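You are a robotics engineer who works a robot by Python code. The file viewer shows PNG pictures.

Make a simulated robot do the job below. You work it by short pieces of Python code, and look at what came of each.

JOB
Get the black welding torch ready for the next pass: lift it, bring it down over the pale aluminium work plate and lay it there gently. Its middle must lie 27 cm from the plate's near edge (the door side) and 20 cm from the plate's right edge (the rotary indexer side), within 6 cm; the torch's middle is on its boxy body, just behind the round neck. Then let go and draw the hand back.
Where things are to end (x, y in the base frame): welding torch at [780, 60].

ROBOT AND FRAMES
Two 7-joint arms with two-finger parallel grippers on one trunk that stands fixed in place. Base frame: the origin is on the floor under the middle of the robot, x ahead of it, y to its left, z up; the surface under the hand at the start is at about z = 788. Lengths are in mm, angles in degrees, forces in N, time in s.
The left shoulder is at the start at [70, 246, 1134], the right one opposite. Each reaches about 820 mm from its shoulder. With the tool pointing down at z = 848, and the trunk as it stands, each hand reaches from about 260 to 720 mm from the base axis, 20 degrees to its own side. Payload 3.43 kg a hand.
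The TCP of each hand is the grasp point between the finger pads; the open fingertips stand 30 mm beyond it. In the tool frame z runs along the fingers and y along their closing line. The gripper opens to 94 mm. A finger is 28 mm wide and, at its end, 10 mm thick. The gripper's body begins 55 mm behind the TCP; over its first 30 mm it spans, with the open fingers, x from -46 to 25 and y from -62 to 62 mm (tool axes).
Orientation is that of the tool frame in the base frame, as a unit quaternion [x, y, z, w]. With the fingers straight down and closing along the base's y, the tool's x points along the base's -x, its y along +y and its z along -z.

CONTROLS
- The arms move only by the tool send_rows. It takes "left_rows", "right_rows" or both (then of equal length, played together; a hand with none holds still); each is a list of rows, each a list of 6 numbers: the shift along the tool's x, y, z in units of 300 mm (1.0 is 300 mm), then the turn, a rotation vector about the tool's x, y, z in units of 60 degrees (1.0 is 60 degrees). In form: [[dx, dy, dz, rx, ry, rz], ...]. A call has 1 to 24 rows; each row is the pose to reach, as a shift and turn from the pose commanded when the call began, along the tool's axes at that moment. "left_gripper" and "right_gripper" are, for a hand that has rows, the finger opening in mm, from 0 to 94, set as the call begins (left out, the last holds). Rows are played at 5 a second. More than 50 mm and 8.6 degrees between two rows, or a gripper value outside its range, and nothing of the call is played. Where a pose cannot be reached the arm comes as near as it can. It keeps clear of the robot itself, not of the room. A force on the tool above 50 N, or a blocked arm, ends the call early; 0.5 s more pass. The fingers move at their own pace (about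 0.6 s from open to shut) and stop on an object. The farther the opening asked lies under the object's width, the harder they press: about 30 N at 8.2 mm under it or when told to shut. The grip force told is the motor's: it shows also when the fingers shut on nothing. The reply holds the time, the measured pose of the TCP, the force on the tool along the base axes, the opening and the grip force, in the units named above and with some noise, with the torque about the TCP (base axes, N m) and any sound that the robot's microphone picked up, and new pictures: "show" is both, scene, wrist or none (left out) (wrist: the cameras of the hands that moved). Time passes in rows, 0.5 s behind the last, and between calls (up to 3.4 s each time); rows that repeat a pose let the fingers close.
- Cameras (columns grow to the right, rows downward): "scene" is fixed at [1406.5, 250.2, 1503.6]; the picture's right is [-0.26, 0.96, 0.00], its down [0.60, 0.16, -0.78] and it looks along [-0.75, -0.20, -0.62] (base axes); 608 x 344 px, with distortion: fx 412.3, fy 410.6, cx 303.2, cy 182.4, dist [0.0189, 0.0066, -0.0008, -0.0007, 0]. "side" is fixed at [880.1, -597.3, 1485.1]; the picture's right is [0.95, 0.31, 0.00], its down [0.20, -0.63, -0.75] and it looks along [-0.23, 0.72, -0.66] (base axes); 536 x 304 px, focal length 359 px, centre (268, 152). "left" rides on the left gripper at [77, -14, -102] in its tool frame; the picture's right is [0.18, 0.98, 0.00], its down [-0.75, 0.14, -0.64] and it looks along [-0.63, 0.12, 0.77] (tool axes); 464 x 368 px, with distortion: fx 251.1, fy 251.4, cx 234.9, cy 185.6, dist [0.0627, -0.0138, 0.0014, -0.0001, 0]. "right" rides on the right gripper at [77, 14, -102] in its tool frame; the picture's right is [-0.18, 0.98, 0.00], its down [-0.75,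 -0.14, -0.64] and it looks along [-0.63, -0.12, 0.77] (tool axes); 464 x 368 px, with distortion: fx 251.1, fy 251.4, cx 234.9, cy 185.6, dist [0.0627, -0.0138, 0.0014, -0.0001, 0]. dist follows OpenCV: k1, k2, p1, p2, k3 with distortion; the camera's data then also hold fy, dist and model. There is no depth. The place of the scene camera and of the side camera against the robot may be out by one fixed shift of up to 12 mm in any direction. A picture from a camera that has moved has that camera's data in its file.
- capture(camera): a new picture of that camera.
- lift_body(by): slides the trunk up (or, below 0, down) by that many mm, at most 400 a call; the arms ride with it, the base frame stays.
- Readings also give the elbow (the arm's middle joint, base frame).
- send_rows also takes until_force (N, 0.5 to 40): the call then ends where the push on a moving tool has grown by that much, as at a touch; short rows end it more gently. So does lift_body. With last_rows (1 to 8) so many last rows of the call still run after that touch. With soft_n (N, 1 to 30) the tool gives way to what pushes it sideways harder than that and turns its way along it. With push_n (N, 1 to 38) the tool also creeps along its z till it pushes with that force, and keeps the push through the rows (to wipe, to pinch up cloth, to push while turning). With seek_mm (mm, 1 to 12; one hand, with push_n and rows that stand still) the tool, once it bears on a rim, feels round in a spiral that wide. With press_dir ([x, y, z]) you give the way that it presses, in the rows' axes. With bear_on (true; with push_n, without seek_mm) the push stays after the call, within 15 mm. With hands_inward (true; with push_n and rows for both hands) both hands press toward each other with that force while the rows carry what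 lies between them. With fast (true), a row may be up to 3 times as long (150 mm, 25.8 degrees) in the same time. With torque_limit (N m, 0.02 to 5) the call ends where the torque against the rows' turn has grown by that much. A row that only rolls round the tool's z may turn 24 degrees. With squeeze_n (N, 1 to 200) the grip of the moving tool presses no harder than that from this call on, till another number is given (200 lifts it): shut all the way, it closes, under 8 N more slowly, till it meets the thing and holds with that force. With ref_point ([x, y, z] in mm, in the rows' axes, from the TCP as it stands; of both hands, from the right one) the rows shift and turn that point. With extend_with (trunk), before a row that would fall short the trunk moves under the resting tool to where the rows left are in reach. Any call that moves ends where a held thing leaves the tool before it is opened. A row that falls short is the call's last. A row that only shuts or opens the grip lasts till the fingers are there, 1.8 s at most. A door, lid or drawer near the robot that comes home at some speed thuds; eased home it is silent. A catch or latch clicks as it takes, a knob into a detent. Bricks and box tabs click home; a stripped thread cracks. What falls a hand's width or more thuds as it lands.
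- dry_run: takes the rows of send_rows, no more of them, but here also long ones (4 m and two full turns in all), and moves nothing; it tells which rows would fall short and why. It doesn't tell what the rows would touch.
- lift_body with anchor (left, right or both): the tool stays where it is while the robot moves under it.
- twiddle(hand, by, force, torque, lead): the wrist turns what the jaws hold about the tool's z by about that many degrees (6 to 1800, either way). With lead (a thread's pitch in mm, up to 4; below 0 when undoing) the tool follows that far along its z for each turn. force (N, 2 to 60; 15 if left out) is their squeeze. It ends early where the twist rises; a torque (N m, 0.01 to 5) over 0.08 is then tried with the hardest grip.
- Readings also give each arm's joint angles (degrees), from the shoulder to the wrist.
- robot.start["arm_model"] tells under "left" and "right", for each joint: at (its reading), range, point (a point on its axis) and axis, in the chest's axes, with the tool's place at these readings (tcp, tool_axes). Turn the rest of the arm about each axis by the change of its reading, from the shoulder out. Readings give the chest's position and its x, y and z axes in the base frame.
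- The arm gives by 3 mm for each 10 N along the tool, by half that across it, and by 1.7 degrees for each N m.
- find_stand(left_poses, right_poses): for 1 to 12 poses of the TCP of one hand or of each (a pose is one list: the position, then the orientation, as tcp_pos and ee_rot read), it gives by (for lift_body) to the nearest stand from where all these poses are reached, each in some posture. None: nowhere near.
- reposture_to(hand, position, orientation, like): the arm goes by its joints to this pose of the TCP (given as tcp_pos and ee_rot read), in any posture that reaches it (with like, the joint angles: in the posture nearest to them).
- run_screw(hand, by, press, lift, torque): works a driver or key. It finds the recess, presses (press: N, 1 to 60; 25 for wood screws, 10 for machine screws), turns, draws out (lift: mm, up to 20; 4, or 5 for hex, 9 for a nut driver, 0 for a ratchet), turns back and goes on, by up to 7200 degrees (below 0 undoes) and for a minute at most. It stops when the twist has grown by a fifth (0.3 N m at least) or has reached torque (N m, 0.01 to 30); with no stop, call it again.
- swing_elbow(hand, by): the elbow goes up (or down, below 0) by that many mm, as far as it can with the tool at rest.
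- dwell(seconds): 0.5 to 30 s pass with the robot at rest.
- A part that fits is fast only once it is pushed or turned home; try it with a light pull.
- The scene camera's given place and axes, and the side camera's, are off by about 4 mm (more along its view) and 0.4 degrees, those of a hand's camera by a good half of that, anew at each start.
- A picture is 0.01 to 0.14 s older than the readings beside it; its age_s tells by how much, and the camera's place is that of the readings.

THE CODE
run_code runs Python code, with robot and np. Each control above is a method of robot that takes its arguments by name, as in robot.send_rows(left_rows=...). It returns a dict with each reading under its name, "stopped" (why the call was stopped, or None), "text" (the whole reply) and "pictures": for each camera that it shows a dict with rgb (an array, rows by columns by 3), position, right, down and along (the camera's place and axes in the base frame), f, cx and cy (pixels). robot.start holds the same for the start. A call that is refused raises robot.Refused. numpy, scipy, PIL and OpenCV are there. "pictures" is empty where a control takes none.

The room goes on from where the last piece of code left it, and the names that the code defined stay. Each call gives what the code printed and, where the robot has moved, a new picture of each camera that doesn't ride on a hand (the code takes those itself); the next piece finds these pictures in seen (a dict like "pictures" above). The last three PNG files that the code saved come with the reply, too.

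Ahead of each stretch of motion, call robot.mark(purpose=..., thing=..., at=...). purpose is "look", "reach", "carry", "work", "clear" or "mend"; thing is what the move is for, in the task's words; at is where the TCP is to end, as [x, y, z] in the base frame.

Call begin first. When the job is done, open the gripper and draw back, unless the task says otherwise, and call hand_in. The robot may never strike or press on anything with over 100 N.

Request:
begin()

```text
The code runs in /workdir/runs/start0.
clock: 0.0
left_tcp_pos: [477.2, 340.1, 1069.8]
left_ee_rot: [0.0, 1.0, 0.0, 0.001]
left_force: [-1.0, -0.2, 0.0]
left_wrist_torque: [-0.03, 0.01, -0.01]
left_opening: 94.0
left_finger_force: 0.0
left_joint angles: [161.0, -4.3, -18.4, 103.0, 30.9, -71.3, -2.1]
left_elbow: [193.0, 231.4, 1397.8]
right_tcp_pos: [411.8, -99.6, 1126.6]
right_ee_rot: [0.0, 1.0, 0.0, 0.0]
right_force: [0.6, -0.9, 0.7]
right_wrist_torque: [0.0, 0.0, -0.03]
right_opening: 93.9
right_finger_force: 0.0
right_joint angles: [168.5, 11.8, 33.1, 108.3, 6.2, -81.9, 61.2]
right_elbow: [152.1, -290.3, 1412.3]
trunk travel left (down, up): [-714.0, 126.0]
chest position: [-1.3, -0.1, 1132.6]
chest axes: [[1.0, -0.0002, -0.0001], [0.0002, 1.0, 0.0], [0.0001, 0.0, 1.0]]
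at 0 s; pictures: scene, side
```

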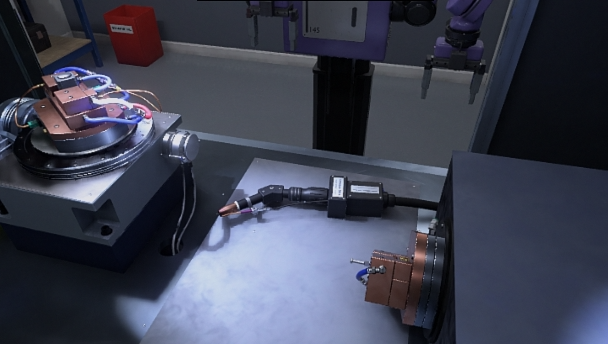

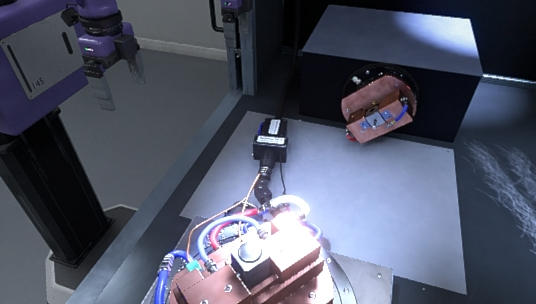

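```python
from PIL import Image
import cv2
print(robot.start.keys())
print(robot.start['pictures'].keys())
P={}
for c in ['scene','side','left','right']:
    r=robot.capture(camera=c)
    p=r['pictures'][c]; P[c]=p
    print(c,{k:v for k,v in p.items() if k!='rgb'})
def save(p,name,s=3,box=None):
    im=Image.fromarray(np.asarray(p['rgb']).astype(np.uint8))
    if box: im=im.crop(box)
    im=im.resize((int(im.width*s),int(im.height*s)),Image.LANCZOS); im.save(name)
for c in P: save(P[c],c+'0.png',3 if c in('scene','side') else 2.5)
import os; print(os.getcwd())
```

```text
dict_keys(['stopped', 'text', 'clock', 'left_tcp_pos', 'left_ee_rot', 'left_force', 'left_wrist_torque', 'left_opening', 'left_finger_force', 'left_joint angles', 'left_elbow', 'right_tcp_pos', 'right_ee_rot', 'right_force', 'right_wrist_torque', 'right_opening', 'right_finger_force', 'right_joint angles', 'right_elbow', 'trunk travel left (down, up)', 'chest position', 'chest axes', 'pictures', 'arm_model'])
dict_keys(['scene', 'right', 'left', 'side'])
scene {'position': array([1406.5,  250.2, 1503.6]), 'right': array([-0.2623,  0.965 ,  0.    ]), 'down': array([ 0.6031,  0.1639, -0.7807]), 'along': array([-0.7533, -0.2047, -0.625 ]), 'f': 412.3, 'cx': 303.2, 'cy': 182.4, 'fy': 410.6, 'dist': array([ 0.0189,  0.0066, -0.0008, -0.0007,  0.    ]), 'model': 'radial', 'age_s': 0.062}
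side {'position': array([ 880.1, -597.3, 1485.1]), 'right': array([0.9504, 0.311 , 0.    ]), 'down': array([ 0.2046, -0.6253, -0.7531]), 'along': array([-0.2342,  0.7157, -0.658 ]), 'f': 358.9, 'cx': 268.0, 'cy': 152.0, 'age_s': 0.088}
left {'position': array([ 400.4,  327.1, 1171. ]), 'right': array([-1.850e-01,  9.827e-01, -4.000e-04]), 'down': array([0.7533, 0.1421, 0.6421]), 'along': array([ 0.6311,  0.1185, -0.7666]), 'f': 251.1, 'cx': 234.9, 'cy': 185.6, 'fy': 251.4, 'dist': array([ 0.0627, -0.0138,  0.0014, -0.0001,  0.    ]), 'model': 'radial', 'age_s': 0.028}
right {'position': array([ 335.,  -84., 1228.]), 'right': array([1.851e-01, 9.827e-01, 4.000e-04]), 'down': array([ 0.7542, -0.1424,  0.641 ]), 'along': array([ 0.63  , -0.1183, -0.7675]), 'f': 251.1, 'cx': 234.9, 'cy': 185.6, 'fy': 251.4, 'dist': array([ 0.0627, -0.0138,  0.0014, -0.0001,  0.    ]), 'model': 'radial', 'age_s': 0.024}
/workdir/runs/start0
at 0 s; pictures: side0.png, left0.png, right0.png
```

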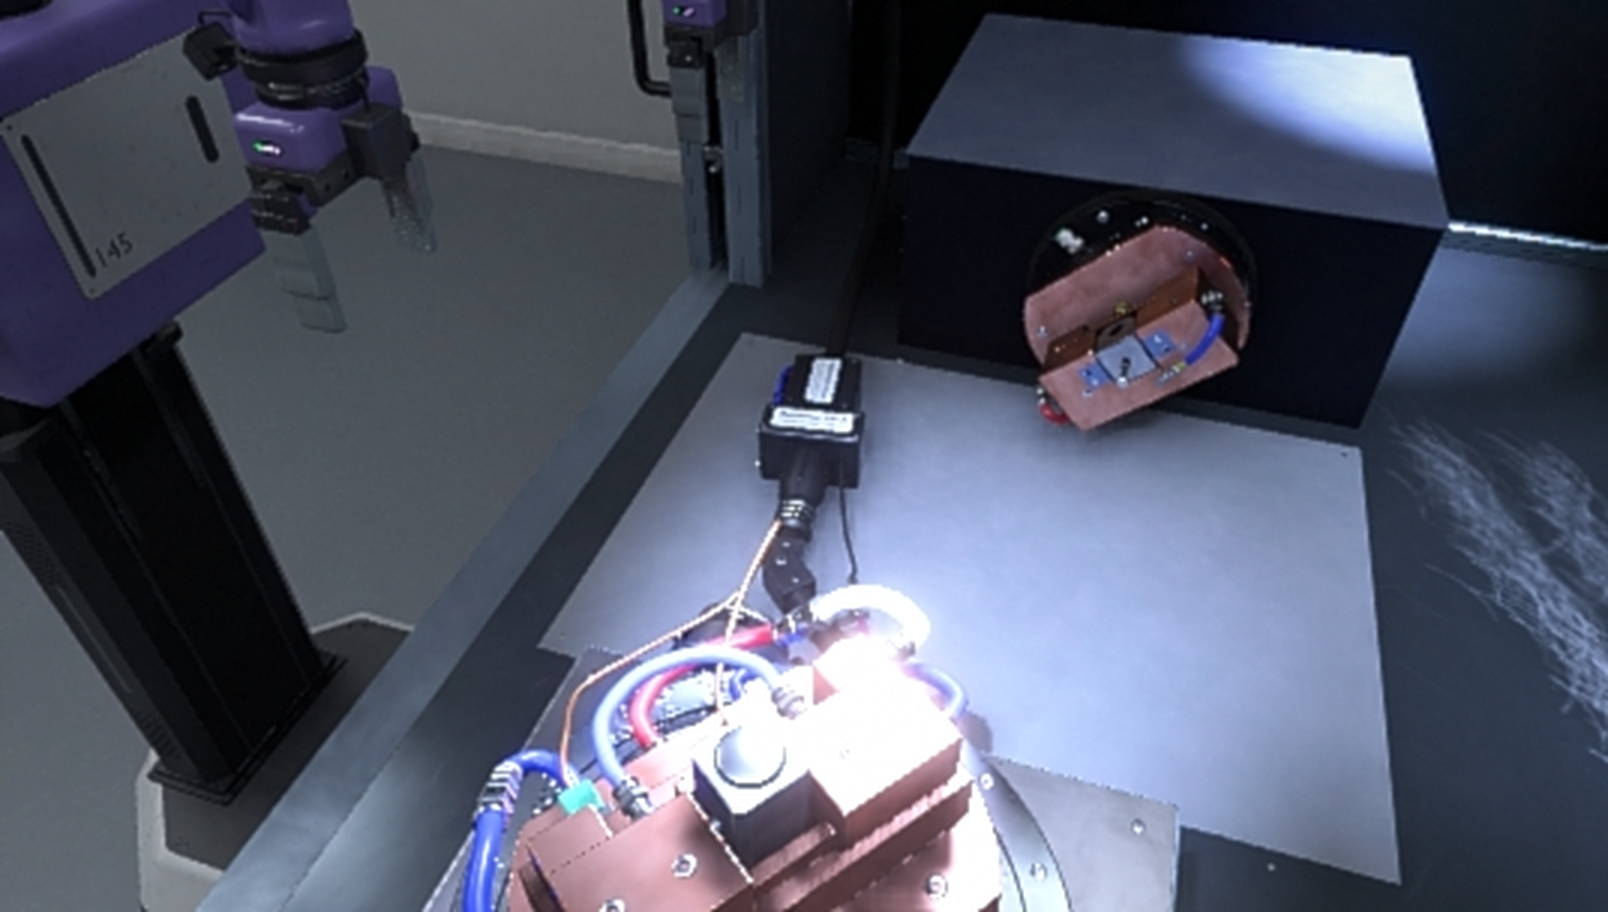

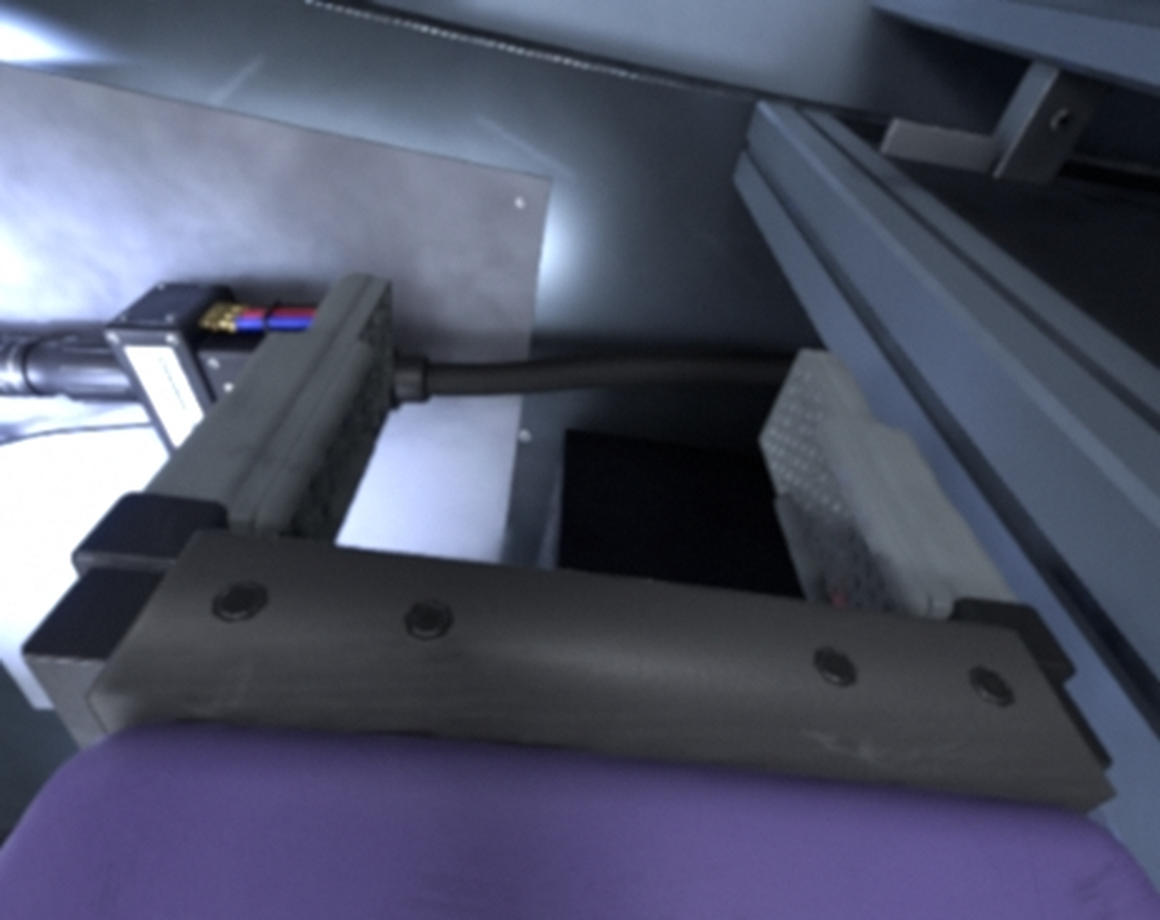

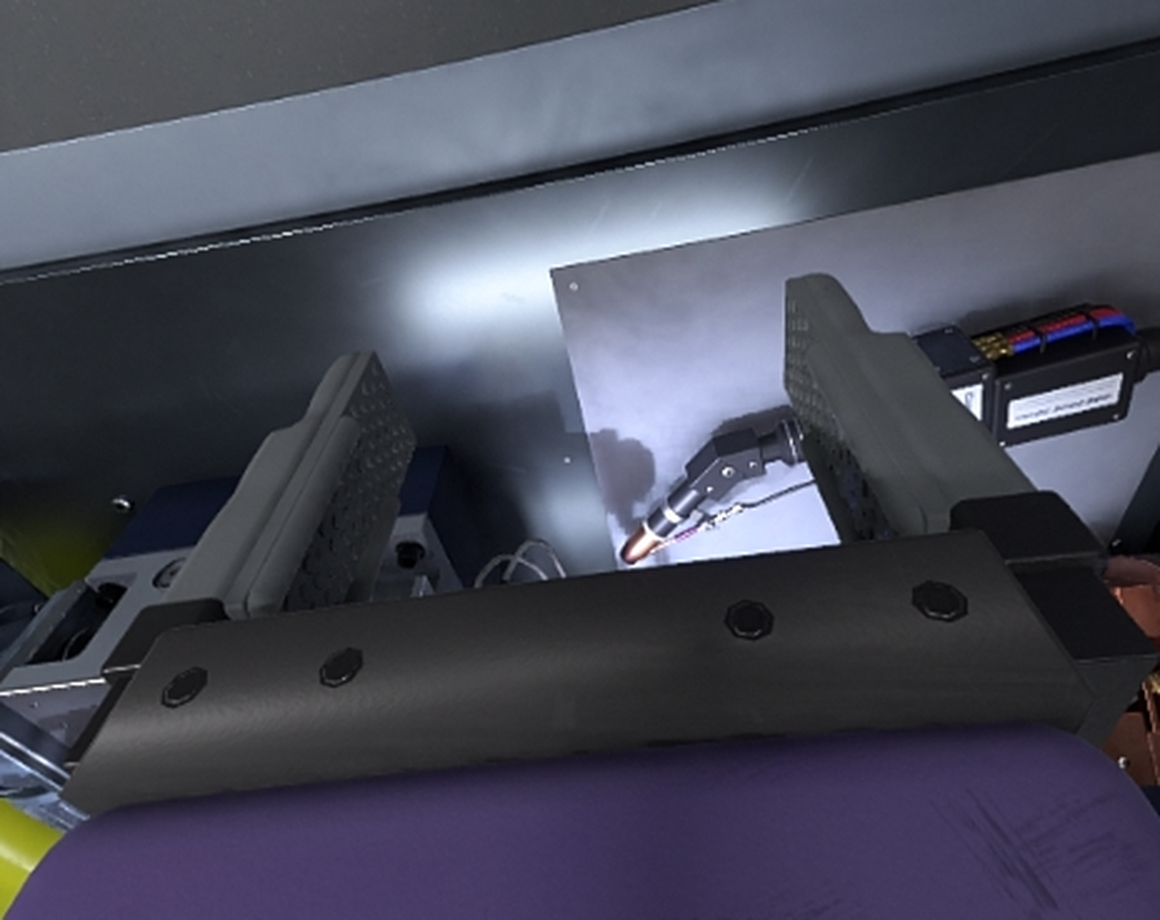

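View /workdir/runs/start0/scene0.png

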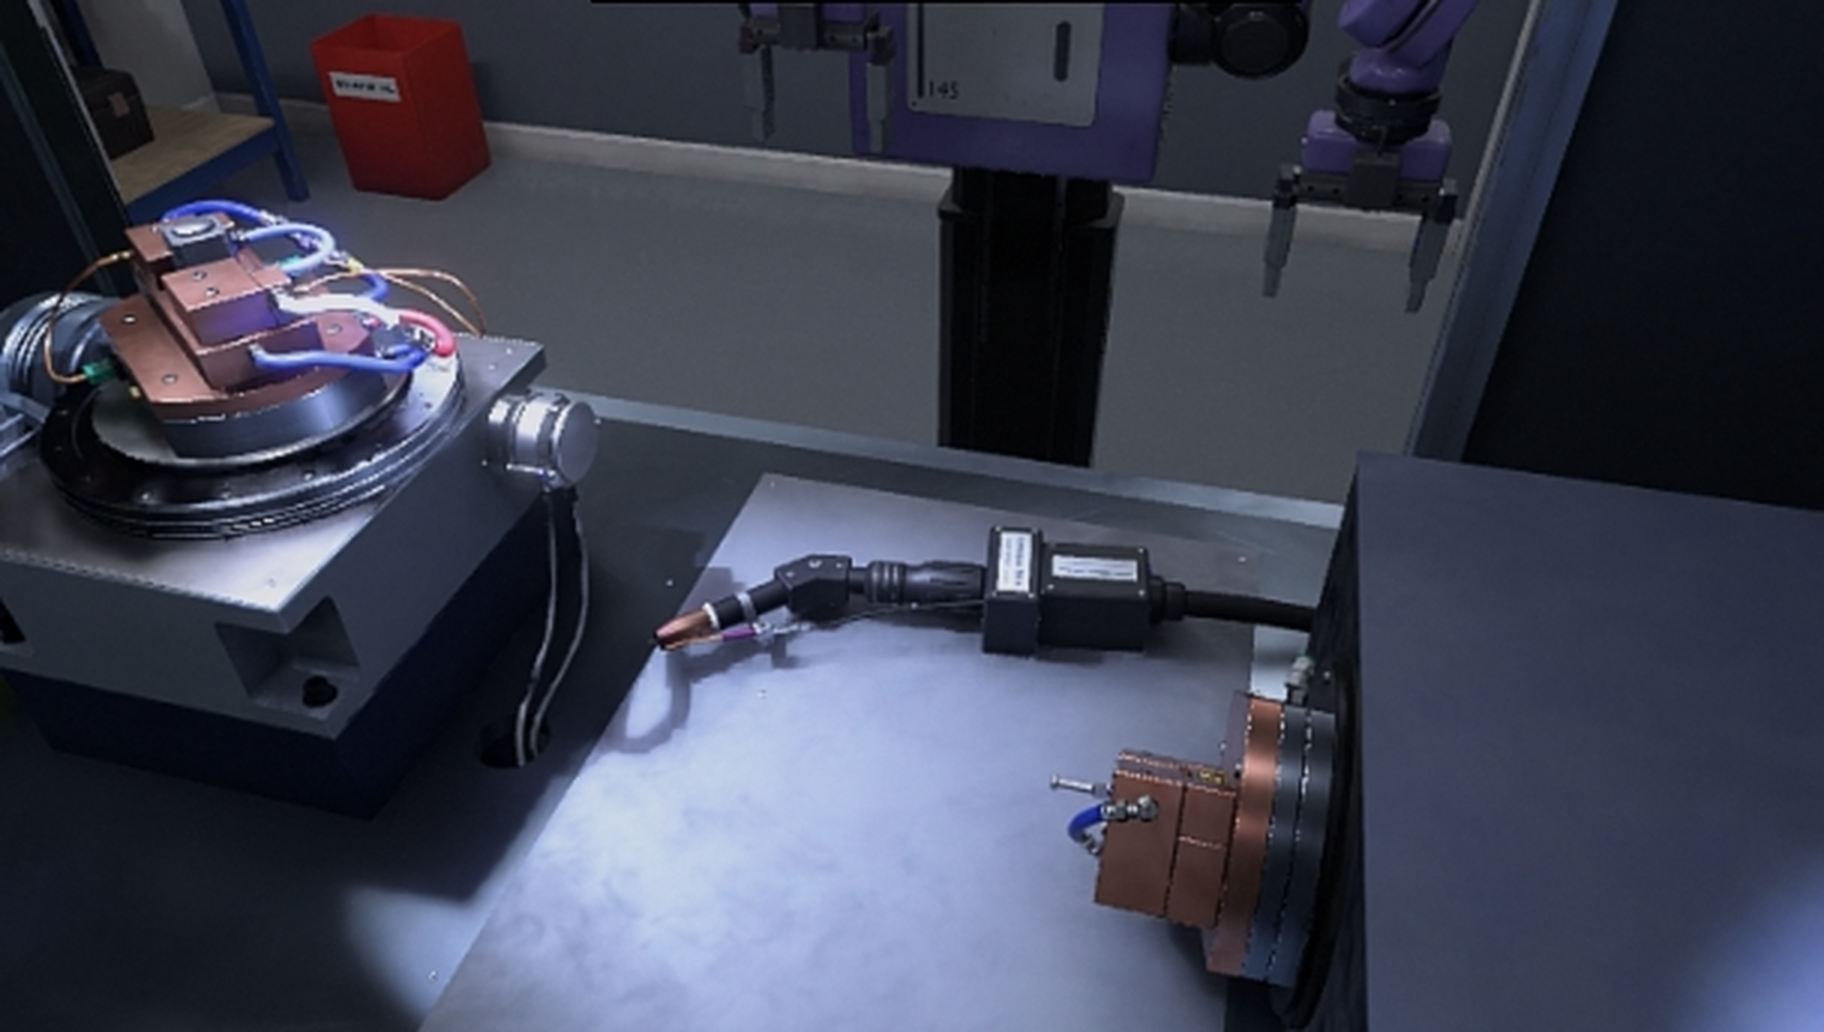

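```python
def avg(c,n=8):
    a=[];p=None
    for i in range(n):
        p=robot.capture(camera=c)['pictures'][c]; a.append(np.asarray(p['rgb']).astype(float))
    p=dict(p); p['rgb']=np.mean(a,0); return p
A={c:avg(c) for c in ['scene','side','left','right']}
def saveg(p,name,s,box,g=0.6):
    q=dict(p); q['rgb']=255*(p['rgb']/255)**g; save(q,name,s,box)
saveg(A['scene'],'a.png',6,(200,140,480,300))
saveg(A['side'],'b.png',7,(200,70,400,230))
saveg(A['right'],'c.png',6,(220,80,464,260))
print(robot.start['arm_model'])
```

```text
{'left': {'at': [161.02, -4.28, -18.38, 102.97, 30.94, -71.26, -2.07], 'range': [[-66.0, 170.0], [-23.0, 147.0], [-147.0, 147.0], [2.0, 144.0], [-164.0, 164.0], [-164.0, 164.0], [-172.0, 172.0]], 'point': [[69.9, 177.0, 0.1], [69.9, 246.2, 0.1], [98.0, 239.7, 82.0], [190.6, 233.9, 264.6], [292.6, 268.4, 237.5], [476.6, 341.9, 125.9], [476.6, 342.0, 70.9]], 'axis': [[0.0, -1.0, 0.0], [-0.9457, 0.0, 0.3251], [-0.3242, 0.0748, -0.943], [-0.2751, 0.9463, 0.1696], [-0.8092, -0.3232, 0.4907], [0.0308, -0.8655, 0.5], [-0.0003, -0.0003, 1.0]], 'slides': [False, False, False, False, False, False, False], 'tcp': [476.7, 342.0, -64.1], 'tool_axes': [[-1.0, 0.0004, -0.0003], [0.0004, 1.0, 0.0003], [0.0003, 0.0003, -1.0]]}, 'right': {'at': [168.48, 11.78, 33.12, 108.32, 6.22, -81.86, 61.21], 'range': [[-66.0, 170.0], [-23.0, 147.0], [-147.0, 147.0], [2.0, 144.0], [-164.0, 164.0], [-164.0, 164.0], [-172.0, 172.0]], 'point': [[69.9, -177.1, 0.1], [69.9, -246.3, 0.1], [86.8, -264.1, 83.4], [151.4, -289.6, 276.1], [243.8, -229.2, 264.4], [411.9, -99.1, 183.4], [411.9, -99.1, 128.4]], 'axis': [[0.0, -1.0, 0.0], [0.9799, 0.0, -0.1995], [0.1953, -0.2043, 0.9592], [-0.5013, 0.8199, 0.2767], [0.7389, 0.572, -0.3563], [0.7588, -0.4173, -0.5001], [0.0001, 0.0, -1.0]],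 'slides': [False, False, False, False, False, False, False], 'tcp': [411.9, -99.1, -6.6], 'tool_axes': [[-1.0, 0.0003, -0.0001], [0.0003, 1.0, 0.0], [0.0001, 0.0, -1.0]]}}
at 0 s; pictures: a.png, b.png, c.png
```

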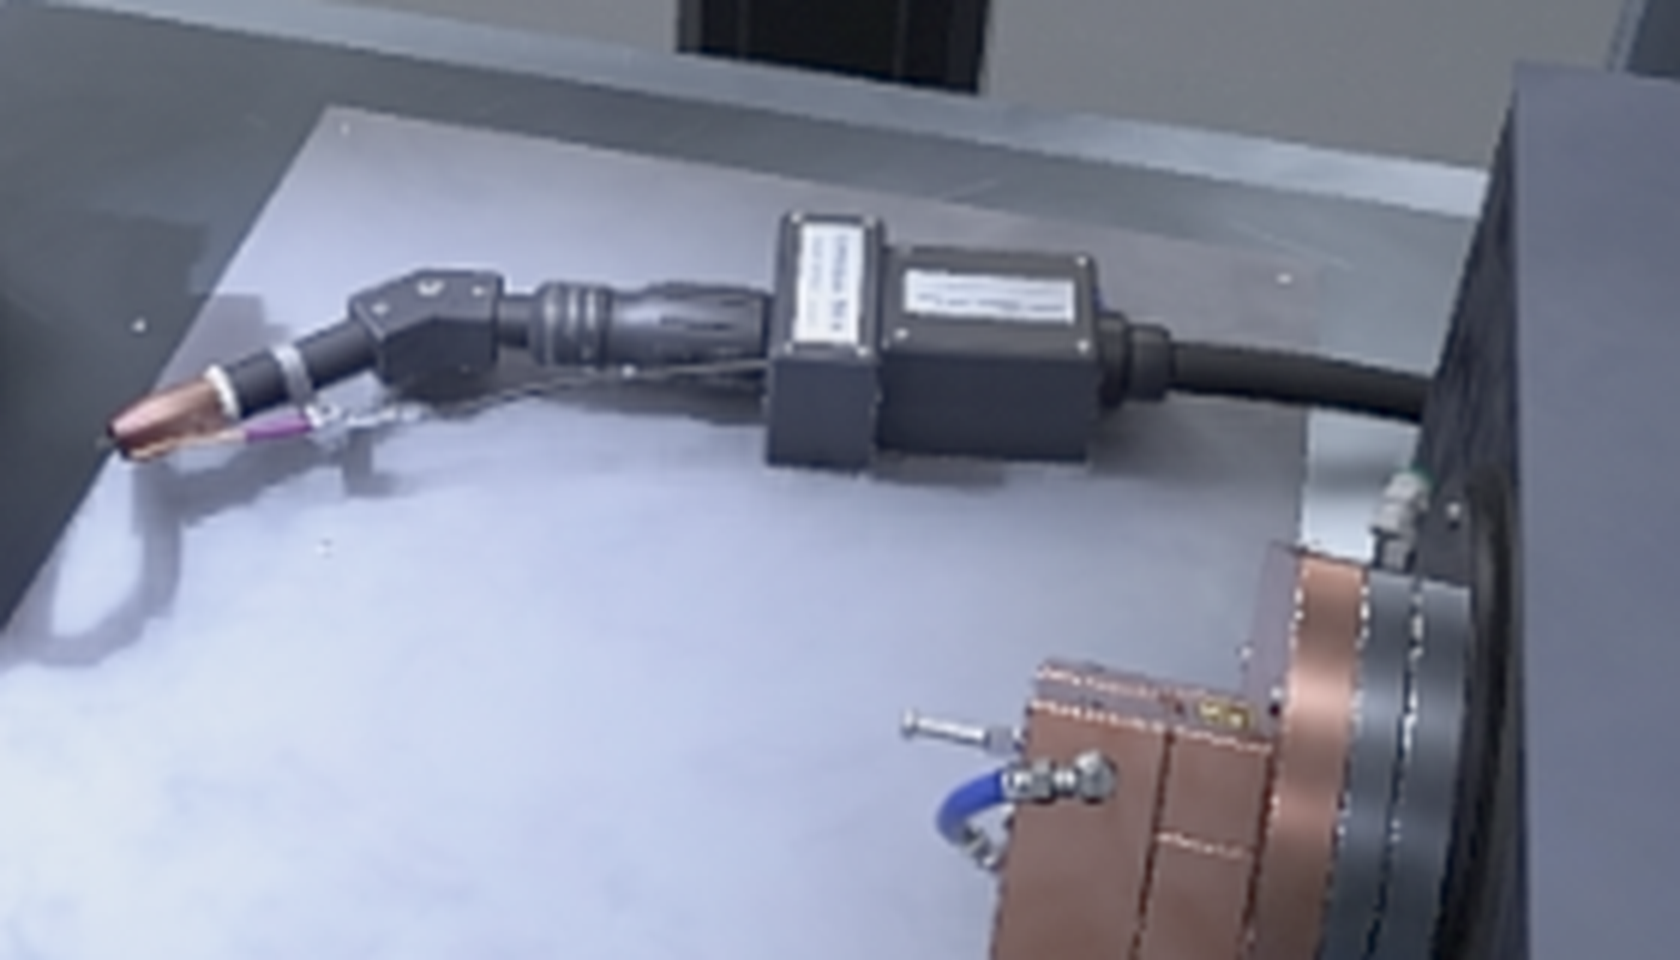

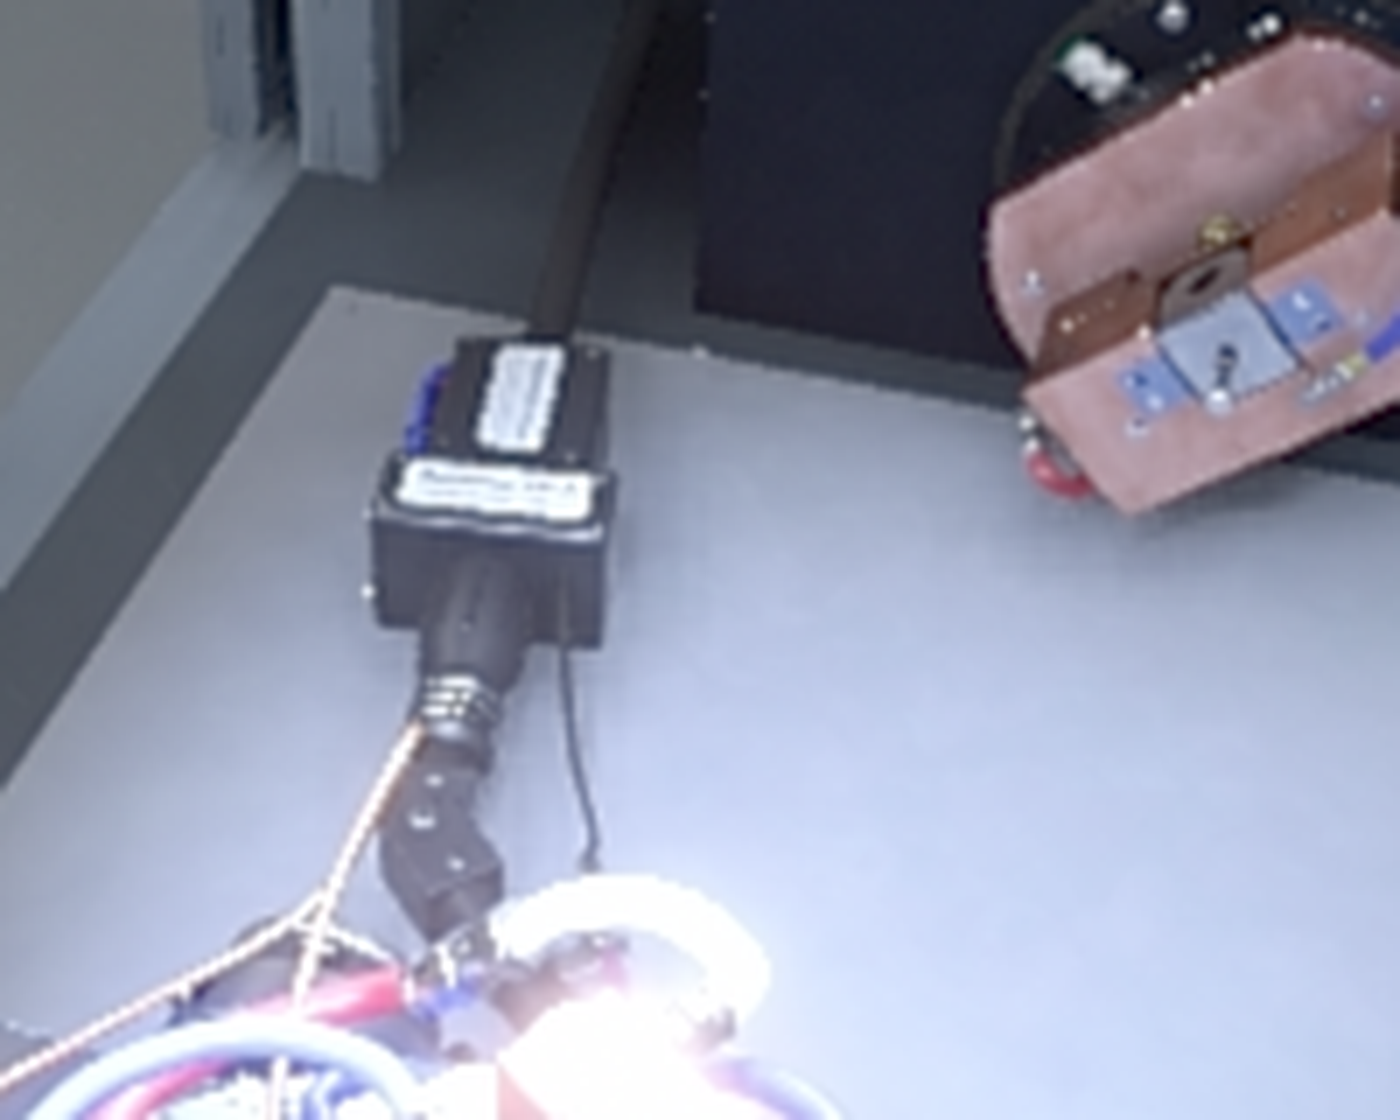

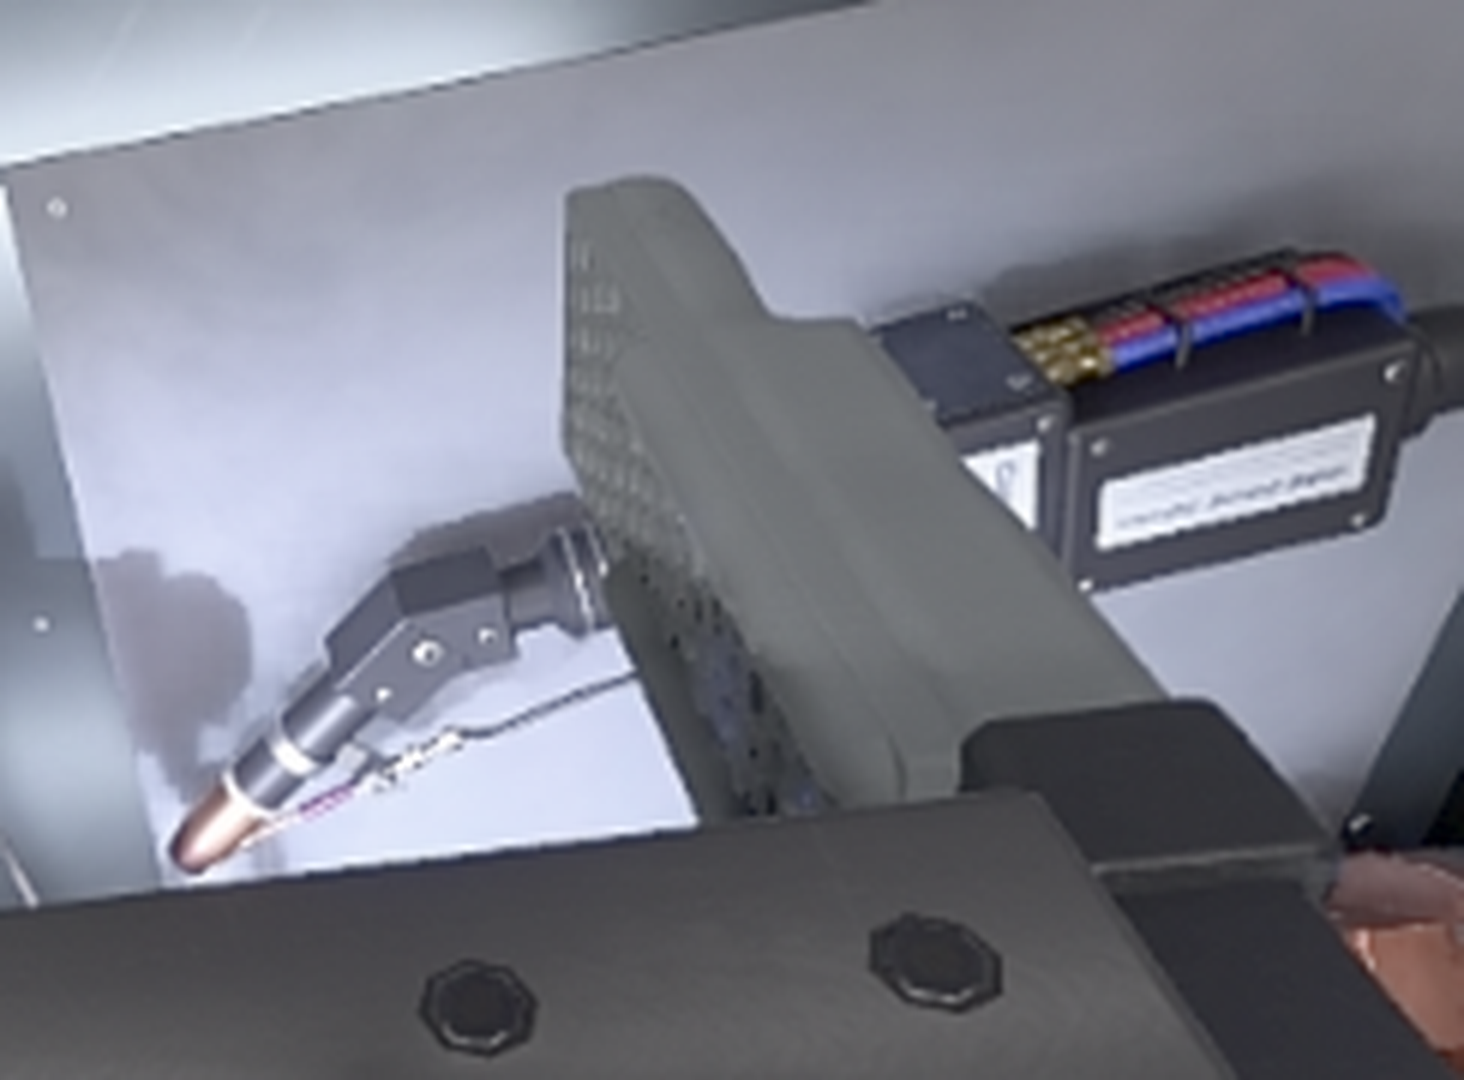

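```python
def ray(p,u,v):
    K=np.array([[p['f'],0,p['cx']],[0,p.get('fy',p['f']),p['cy']],[0,0,1.]])
    d=np.asarray(p.get('dist',np.zeros(5)),float)
    x,y=cv2.undistortPoints(np.array([[[u,v]]],float),K,d)[0,0]
    r=x*np.asarray(p['right'])+y*np.asarray(p['down'])+np.asarray(p['along'])
    return np.asarray(p['position'],float),r/np.linalg.norm(r)
def onz(p,u,v,z):
    o,r=ray(p,u,v); return o+r*(z-o[2])/r[2]
def tri(*obs):
    M=np.zeros((3,3));b=np.zeros(3);R=[]
    for p,u,v in obs:
        o,r=ray(p,u,v);Q=np.eye(3)-np.outer(r,r);M+=Q;b+=Q@o;R.append((o,Q))
    x=np.linalg.solve(M,b); return x.round(1),[round(float(np.linalg.norm(Q@(x-o))),1) for o,Q in R]
def proj(p,X):
    X=np.atleast_2d(X)-np.asarray(p['position'])
    c=np.stack([X@p['right'],X@p['down'],X@p['along']],1)
    K=np.array([[p['f'],0,p['cx']],[0,p.get('fy',p['f']),p['cy']],[0,0,1.]])
    return cv2.projectPoints(c,np.zeros(3),np.zeros(3),K,np.asarray(p.get('dist',np.zeros(5)),float))[0][:,0]
# crop coords to px (pixel centres)
sc=lambda x,y:(A['scene'],200+x/6-.5,140+y/6-.5)
sd=lambda x,y:(A['side'],200+x/7-.5,70+y/7-.5)
rt=lambda x,y:(A['right'],220+x/6-.5,80+y/6-.5)
lf=lambda x,y:(A['left'],x/2.5-.5,y/2.5-.5)
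S3=lambda x,y:(A['scene'],x/3-.5,y/3-.5)
D3=lambda x,y:(A['side'],x/3-.5,y/3-.5)
R25=lambda x,y:(A['right'],x/2.5-.5,y/2.5-.5)
print('plate near right',tri(sc(329,104),D3(538,647),R25(551,269)))
print('plate near left',tri(sc(1320,265),sd(332,287),lf(551,178)))
for n,o in dict(nr=sc(329,104),nr2=D3(538,647),nr3=R25(551,269),nl=sd(332,287),nl2=lf(551,178),fl=D3(1360,449),fr=D3(1400,882)).items(): print(n,onz(*o,790).round(0))
print('rear box top screws')
print(' far-front',tri(sc(901,334),sd(570,456),rt(1086,585)))
print(' far-rear',tri(sc(1084,346),sd(591,353),rt(1358,520)))
print(' near-rear',tri(sc(1083,262),rt(1395,372)))
print('front box top')
print(' near-rear',tri(sc(866,221),rt(1046,424),lf(172,340)))
print(' near-front',tri(sc(796,217),lf(115,337),sd(385,510)))
print(' far-front',tri(sc(788,349),sd(595,530)))
print(' far-rear',tri(sc(864,352),sd(603,477)))
print('elbow screw',tri(sc(430,287),sd(422,818),rt(427,652)))
print('nozzle',tri(sc(112,436),rt(180,866)))
print('box bottom far-front',tri(sc(768,464),sd(600,647)))
print('big box top near corner',tri(S3(1360,453),D3(906,152)))
print('big box bottom near corner',onz(*D3(900,341),788),onz(*lf(567,430),788))
print('pin',tri(sc(908,722),sd(1217,398)))
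saveg(A['left'],'c.png',6,(0,80,240,240))
saveg(A['side'],'b.png',3,None,0.45)
saveg(A['scene'],'a.png',3,None,0.45)
```

```text
plate near right (array([ 502.8, -142.8,  810.9]), [5.6, 6.3, 2.3])
plate near left (array([502.8, 323.9, 808.9]), [6.2, 6.5, 2.0])
nr [ 466. -157.  790.]
nr2 [ 498. -133.  790.]
nr3 [ 509. -144.  790.]
nl [498. 340. 790.]
nl2 [509. 326. 790.]
fl [1150.  342.  790.]
fr [1150. -131.  790.]
rear box top screws
 far-front (array([667.1, 157.9, 867.8]), [7.0, 4.5, 3.8])
 far-rear (array([656.2, 227.3, 867.5]), [8.0, 4.0, 5.0])
 near-rear (array([602.6, 219.8, 870.2]), [6.6, 6.6])
front box top
 near-rear (array([603. , 136. , 870.6]), [5.9, 6.3, 7.0])
 near-front (array([608.7, 108.3, 868.2]), [8.4, 5.3, 6.4])
 far-front (array([689.3, 118.8, 869.6]), [6.0, 6.0])
 far-rear (array([684.3, 148.2, 871.2]), [5.3, 5.3])
elbow screw (array([670.6, -34.5, 854.2]), [5.0, 5.0, 2.1])
nozzle (array([ 769.8, -131. ,  841.7]), [0.8, 0.8])
box bottom far-front (array([694.7, 114.6, 812.8]), [5.1, 5.1])
big box top near corner (array([ 666.8,  358.1, 1030.4]), [5.8, 5.8])
big box bottom near corner [671.00761583 382.91391937 788.        ] [684.4228497  363.78616309 788.        ]
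pin (array([905.8, 201.8, 921.4]), [3.7, 3.7])
at 0 s; pictures: c.png, b.png, a.png
```

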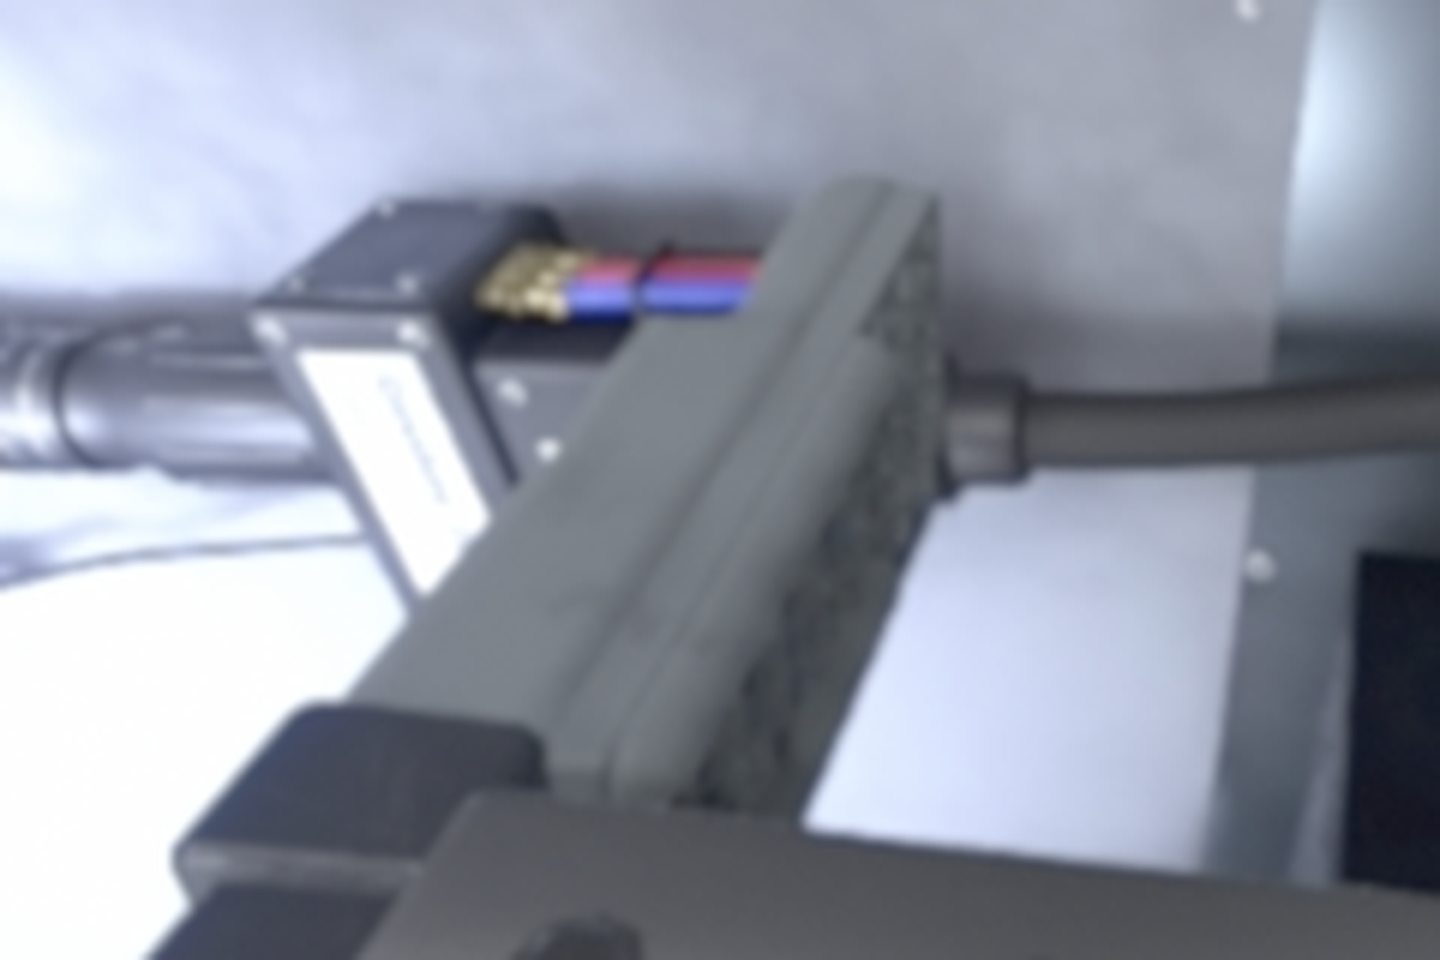

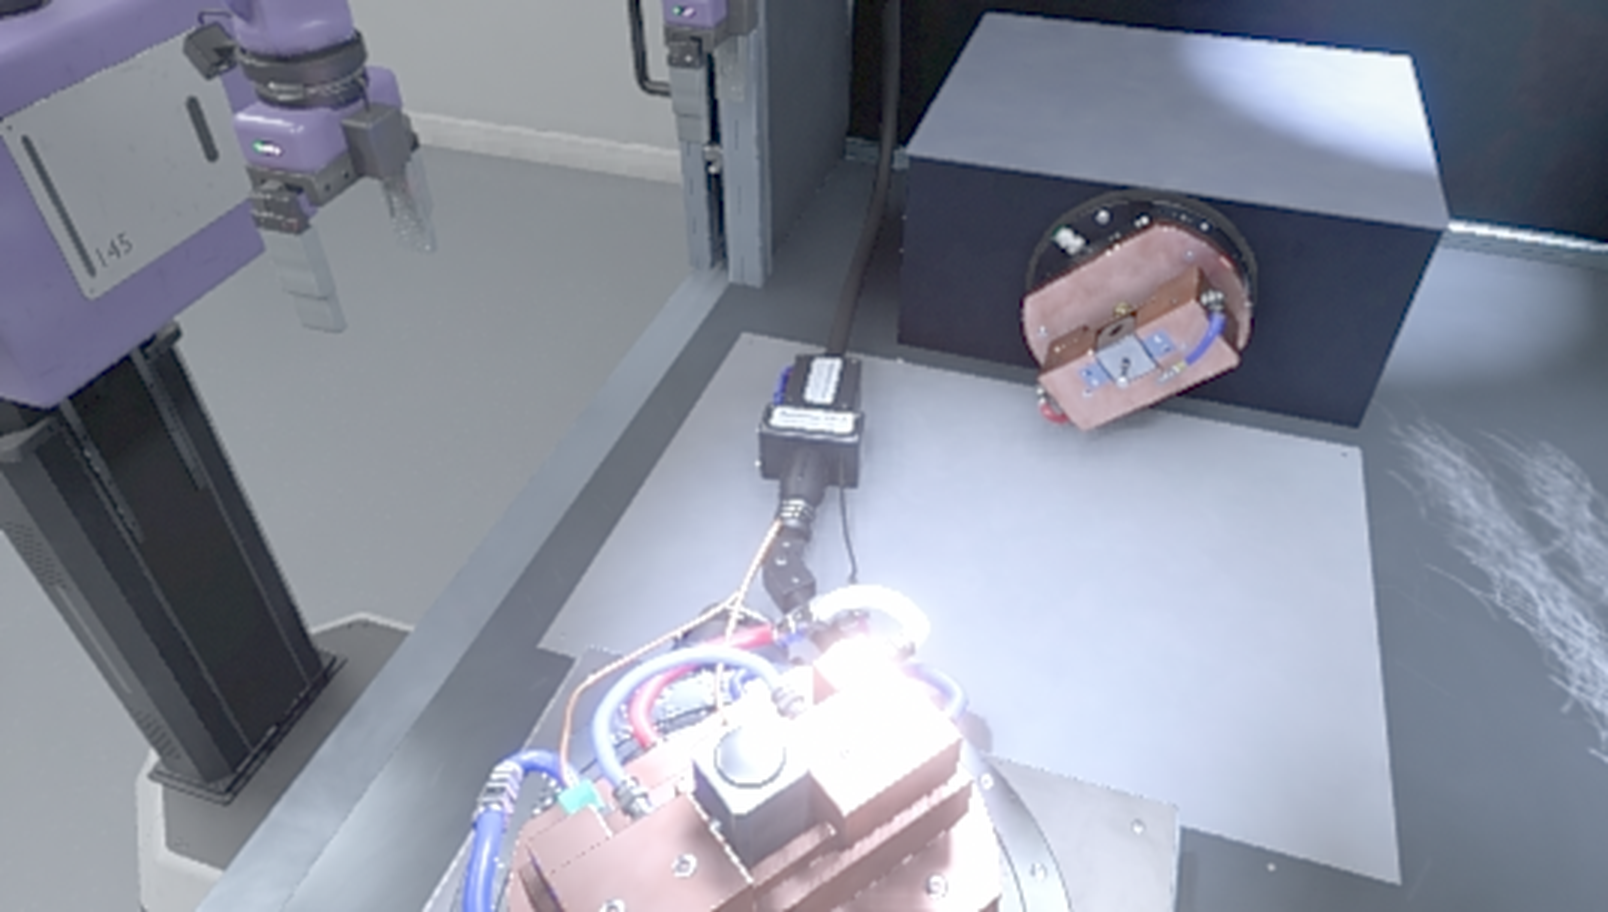

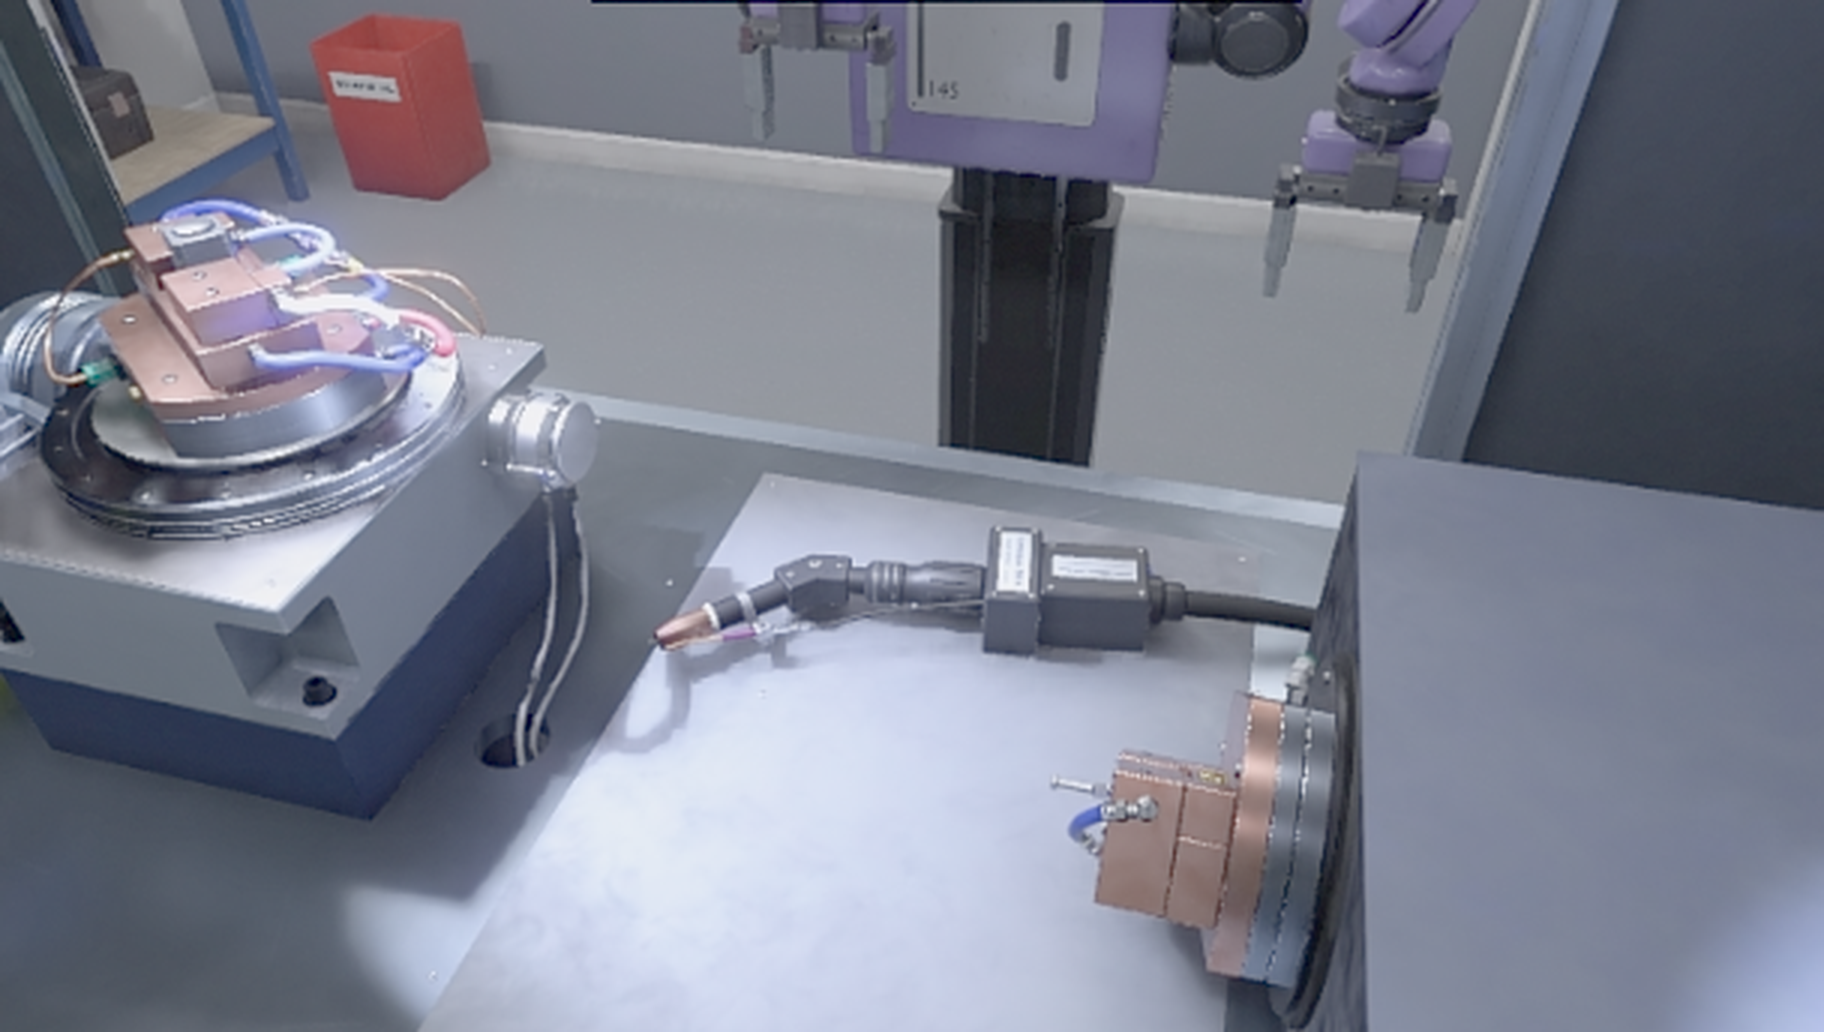

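```python
from PIL import ImageDraw
def crop(p,box,s,g=0.6,pts=None):
    a=(255*(np.asarray(p['rgb'],float)/255)**g).astype(np.uint8)
    im=Image.fromarray(a).crop(box); im=im.resize((im.width*s,im.height*s),Image.BICUBIC)
    if pts is not None:
        d=ImageDraw.Draw(im)
        for u,v in proj(p,np.array(pts,float)):
            x=(u+.5-box[0])*s;y=(v+.5-box[1])*s; d.ellipse([x-2,y-2,x+2,y+2],fill=(255,0,0))
    return im
tips=[]
for T in (robot.start['left_tcp_pos'],robot.start['right_tcp_pos']):
    for sy in(-1,1):
        for dy in(47,57):
            for dx in(-14,14): tips.append(np.array(T)+[dx,sy*dy,-30])
W=Image.new('RGB',(1680,840))
W.paste(crop(A['scene'],(238,0,308,70),12,pts=tips),(0,0))
W.paste(crop(A['scene'],(415,45,485,115),12,pts=tips),(840,0)); W.save('a.png')
W=Image.new('RGB',(1680,960))
W.paste(crop(A['side'],(82,40,152,120),12,pts=tips),(0,0))
W.paste(crop(A['side'],(205,0,275,80),12,pts=tips),(840,0)); W.save('b.png')
W=Image.new('RGB',(1500,1300))
W.paste(crop(A['left'],(90,95,390,225),5,pts=tips[:8]),(0,0))
W.paste(crop(A['right'],(90,95,390,225),5,pts=tips[8:]),(0,650)); W.save('c.png')
```

```text
at 0 s; pictures: a.png, b.png, c.png
```

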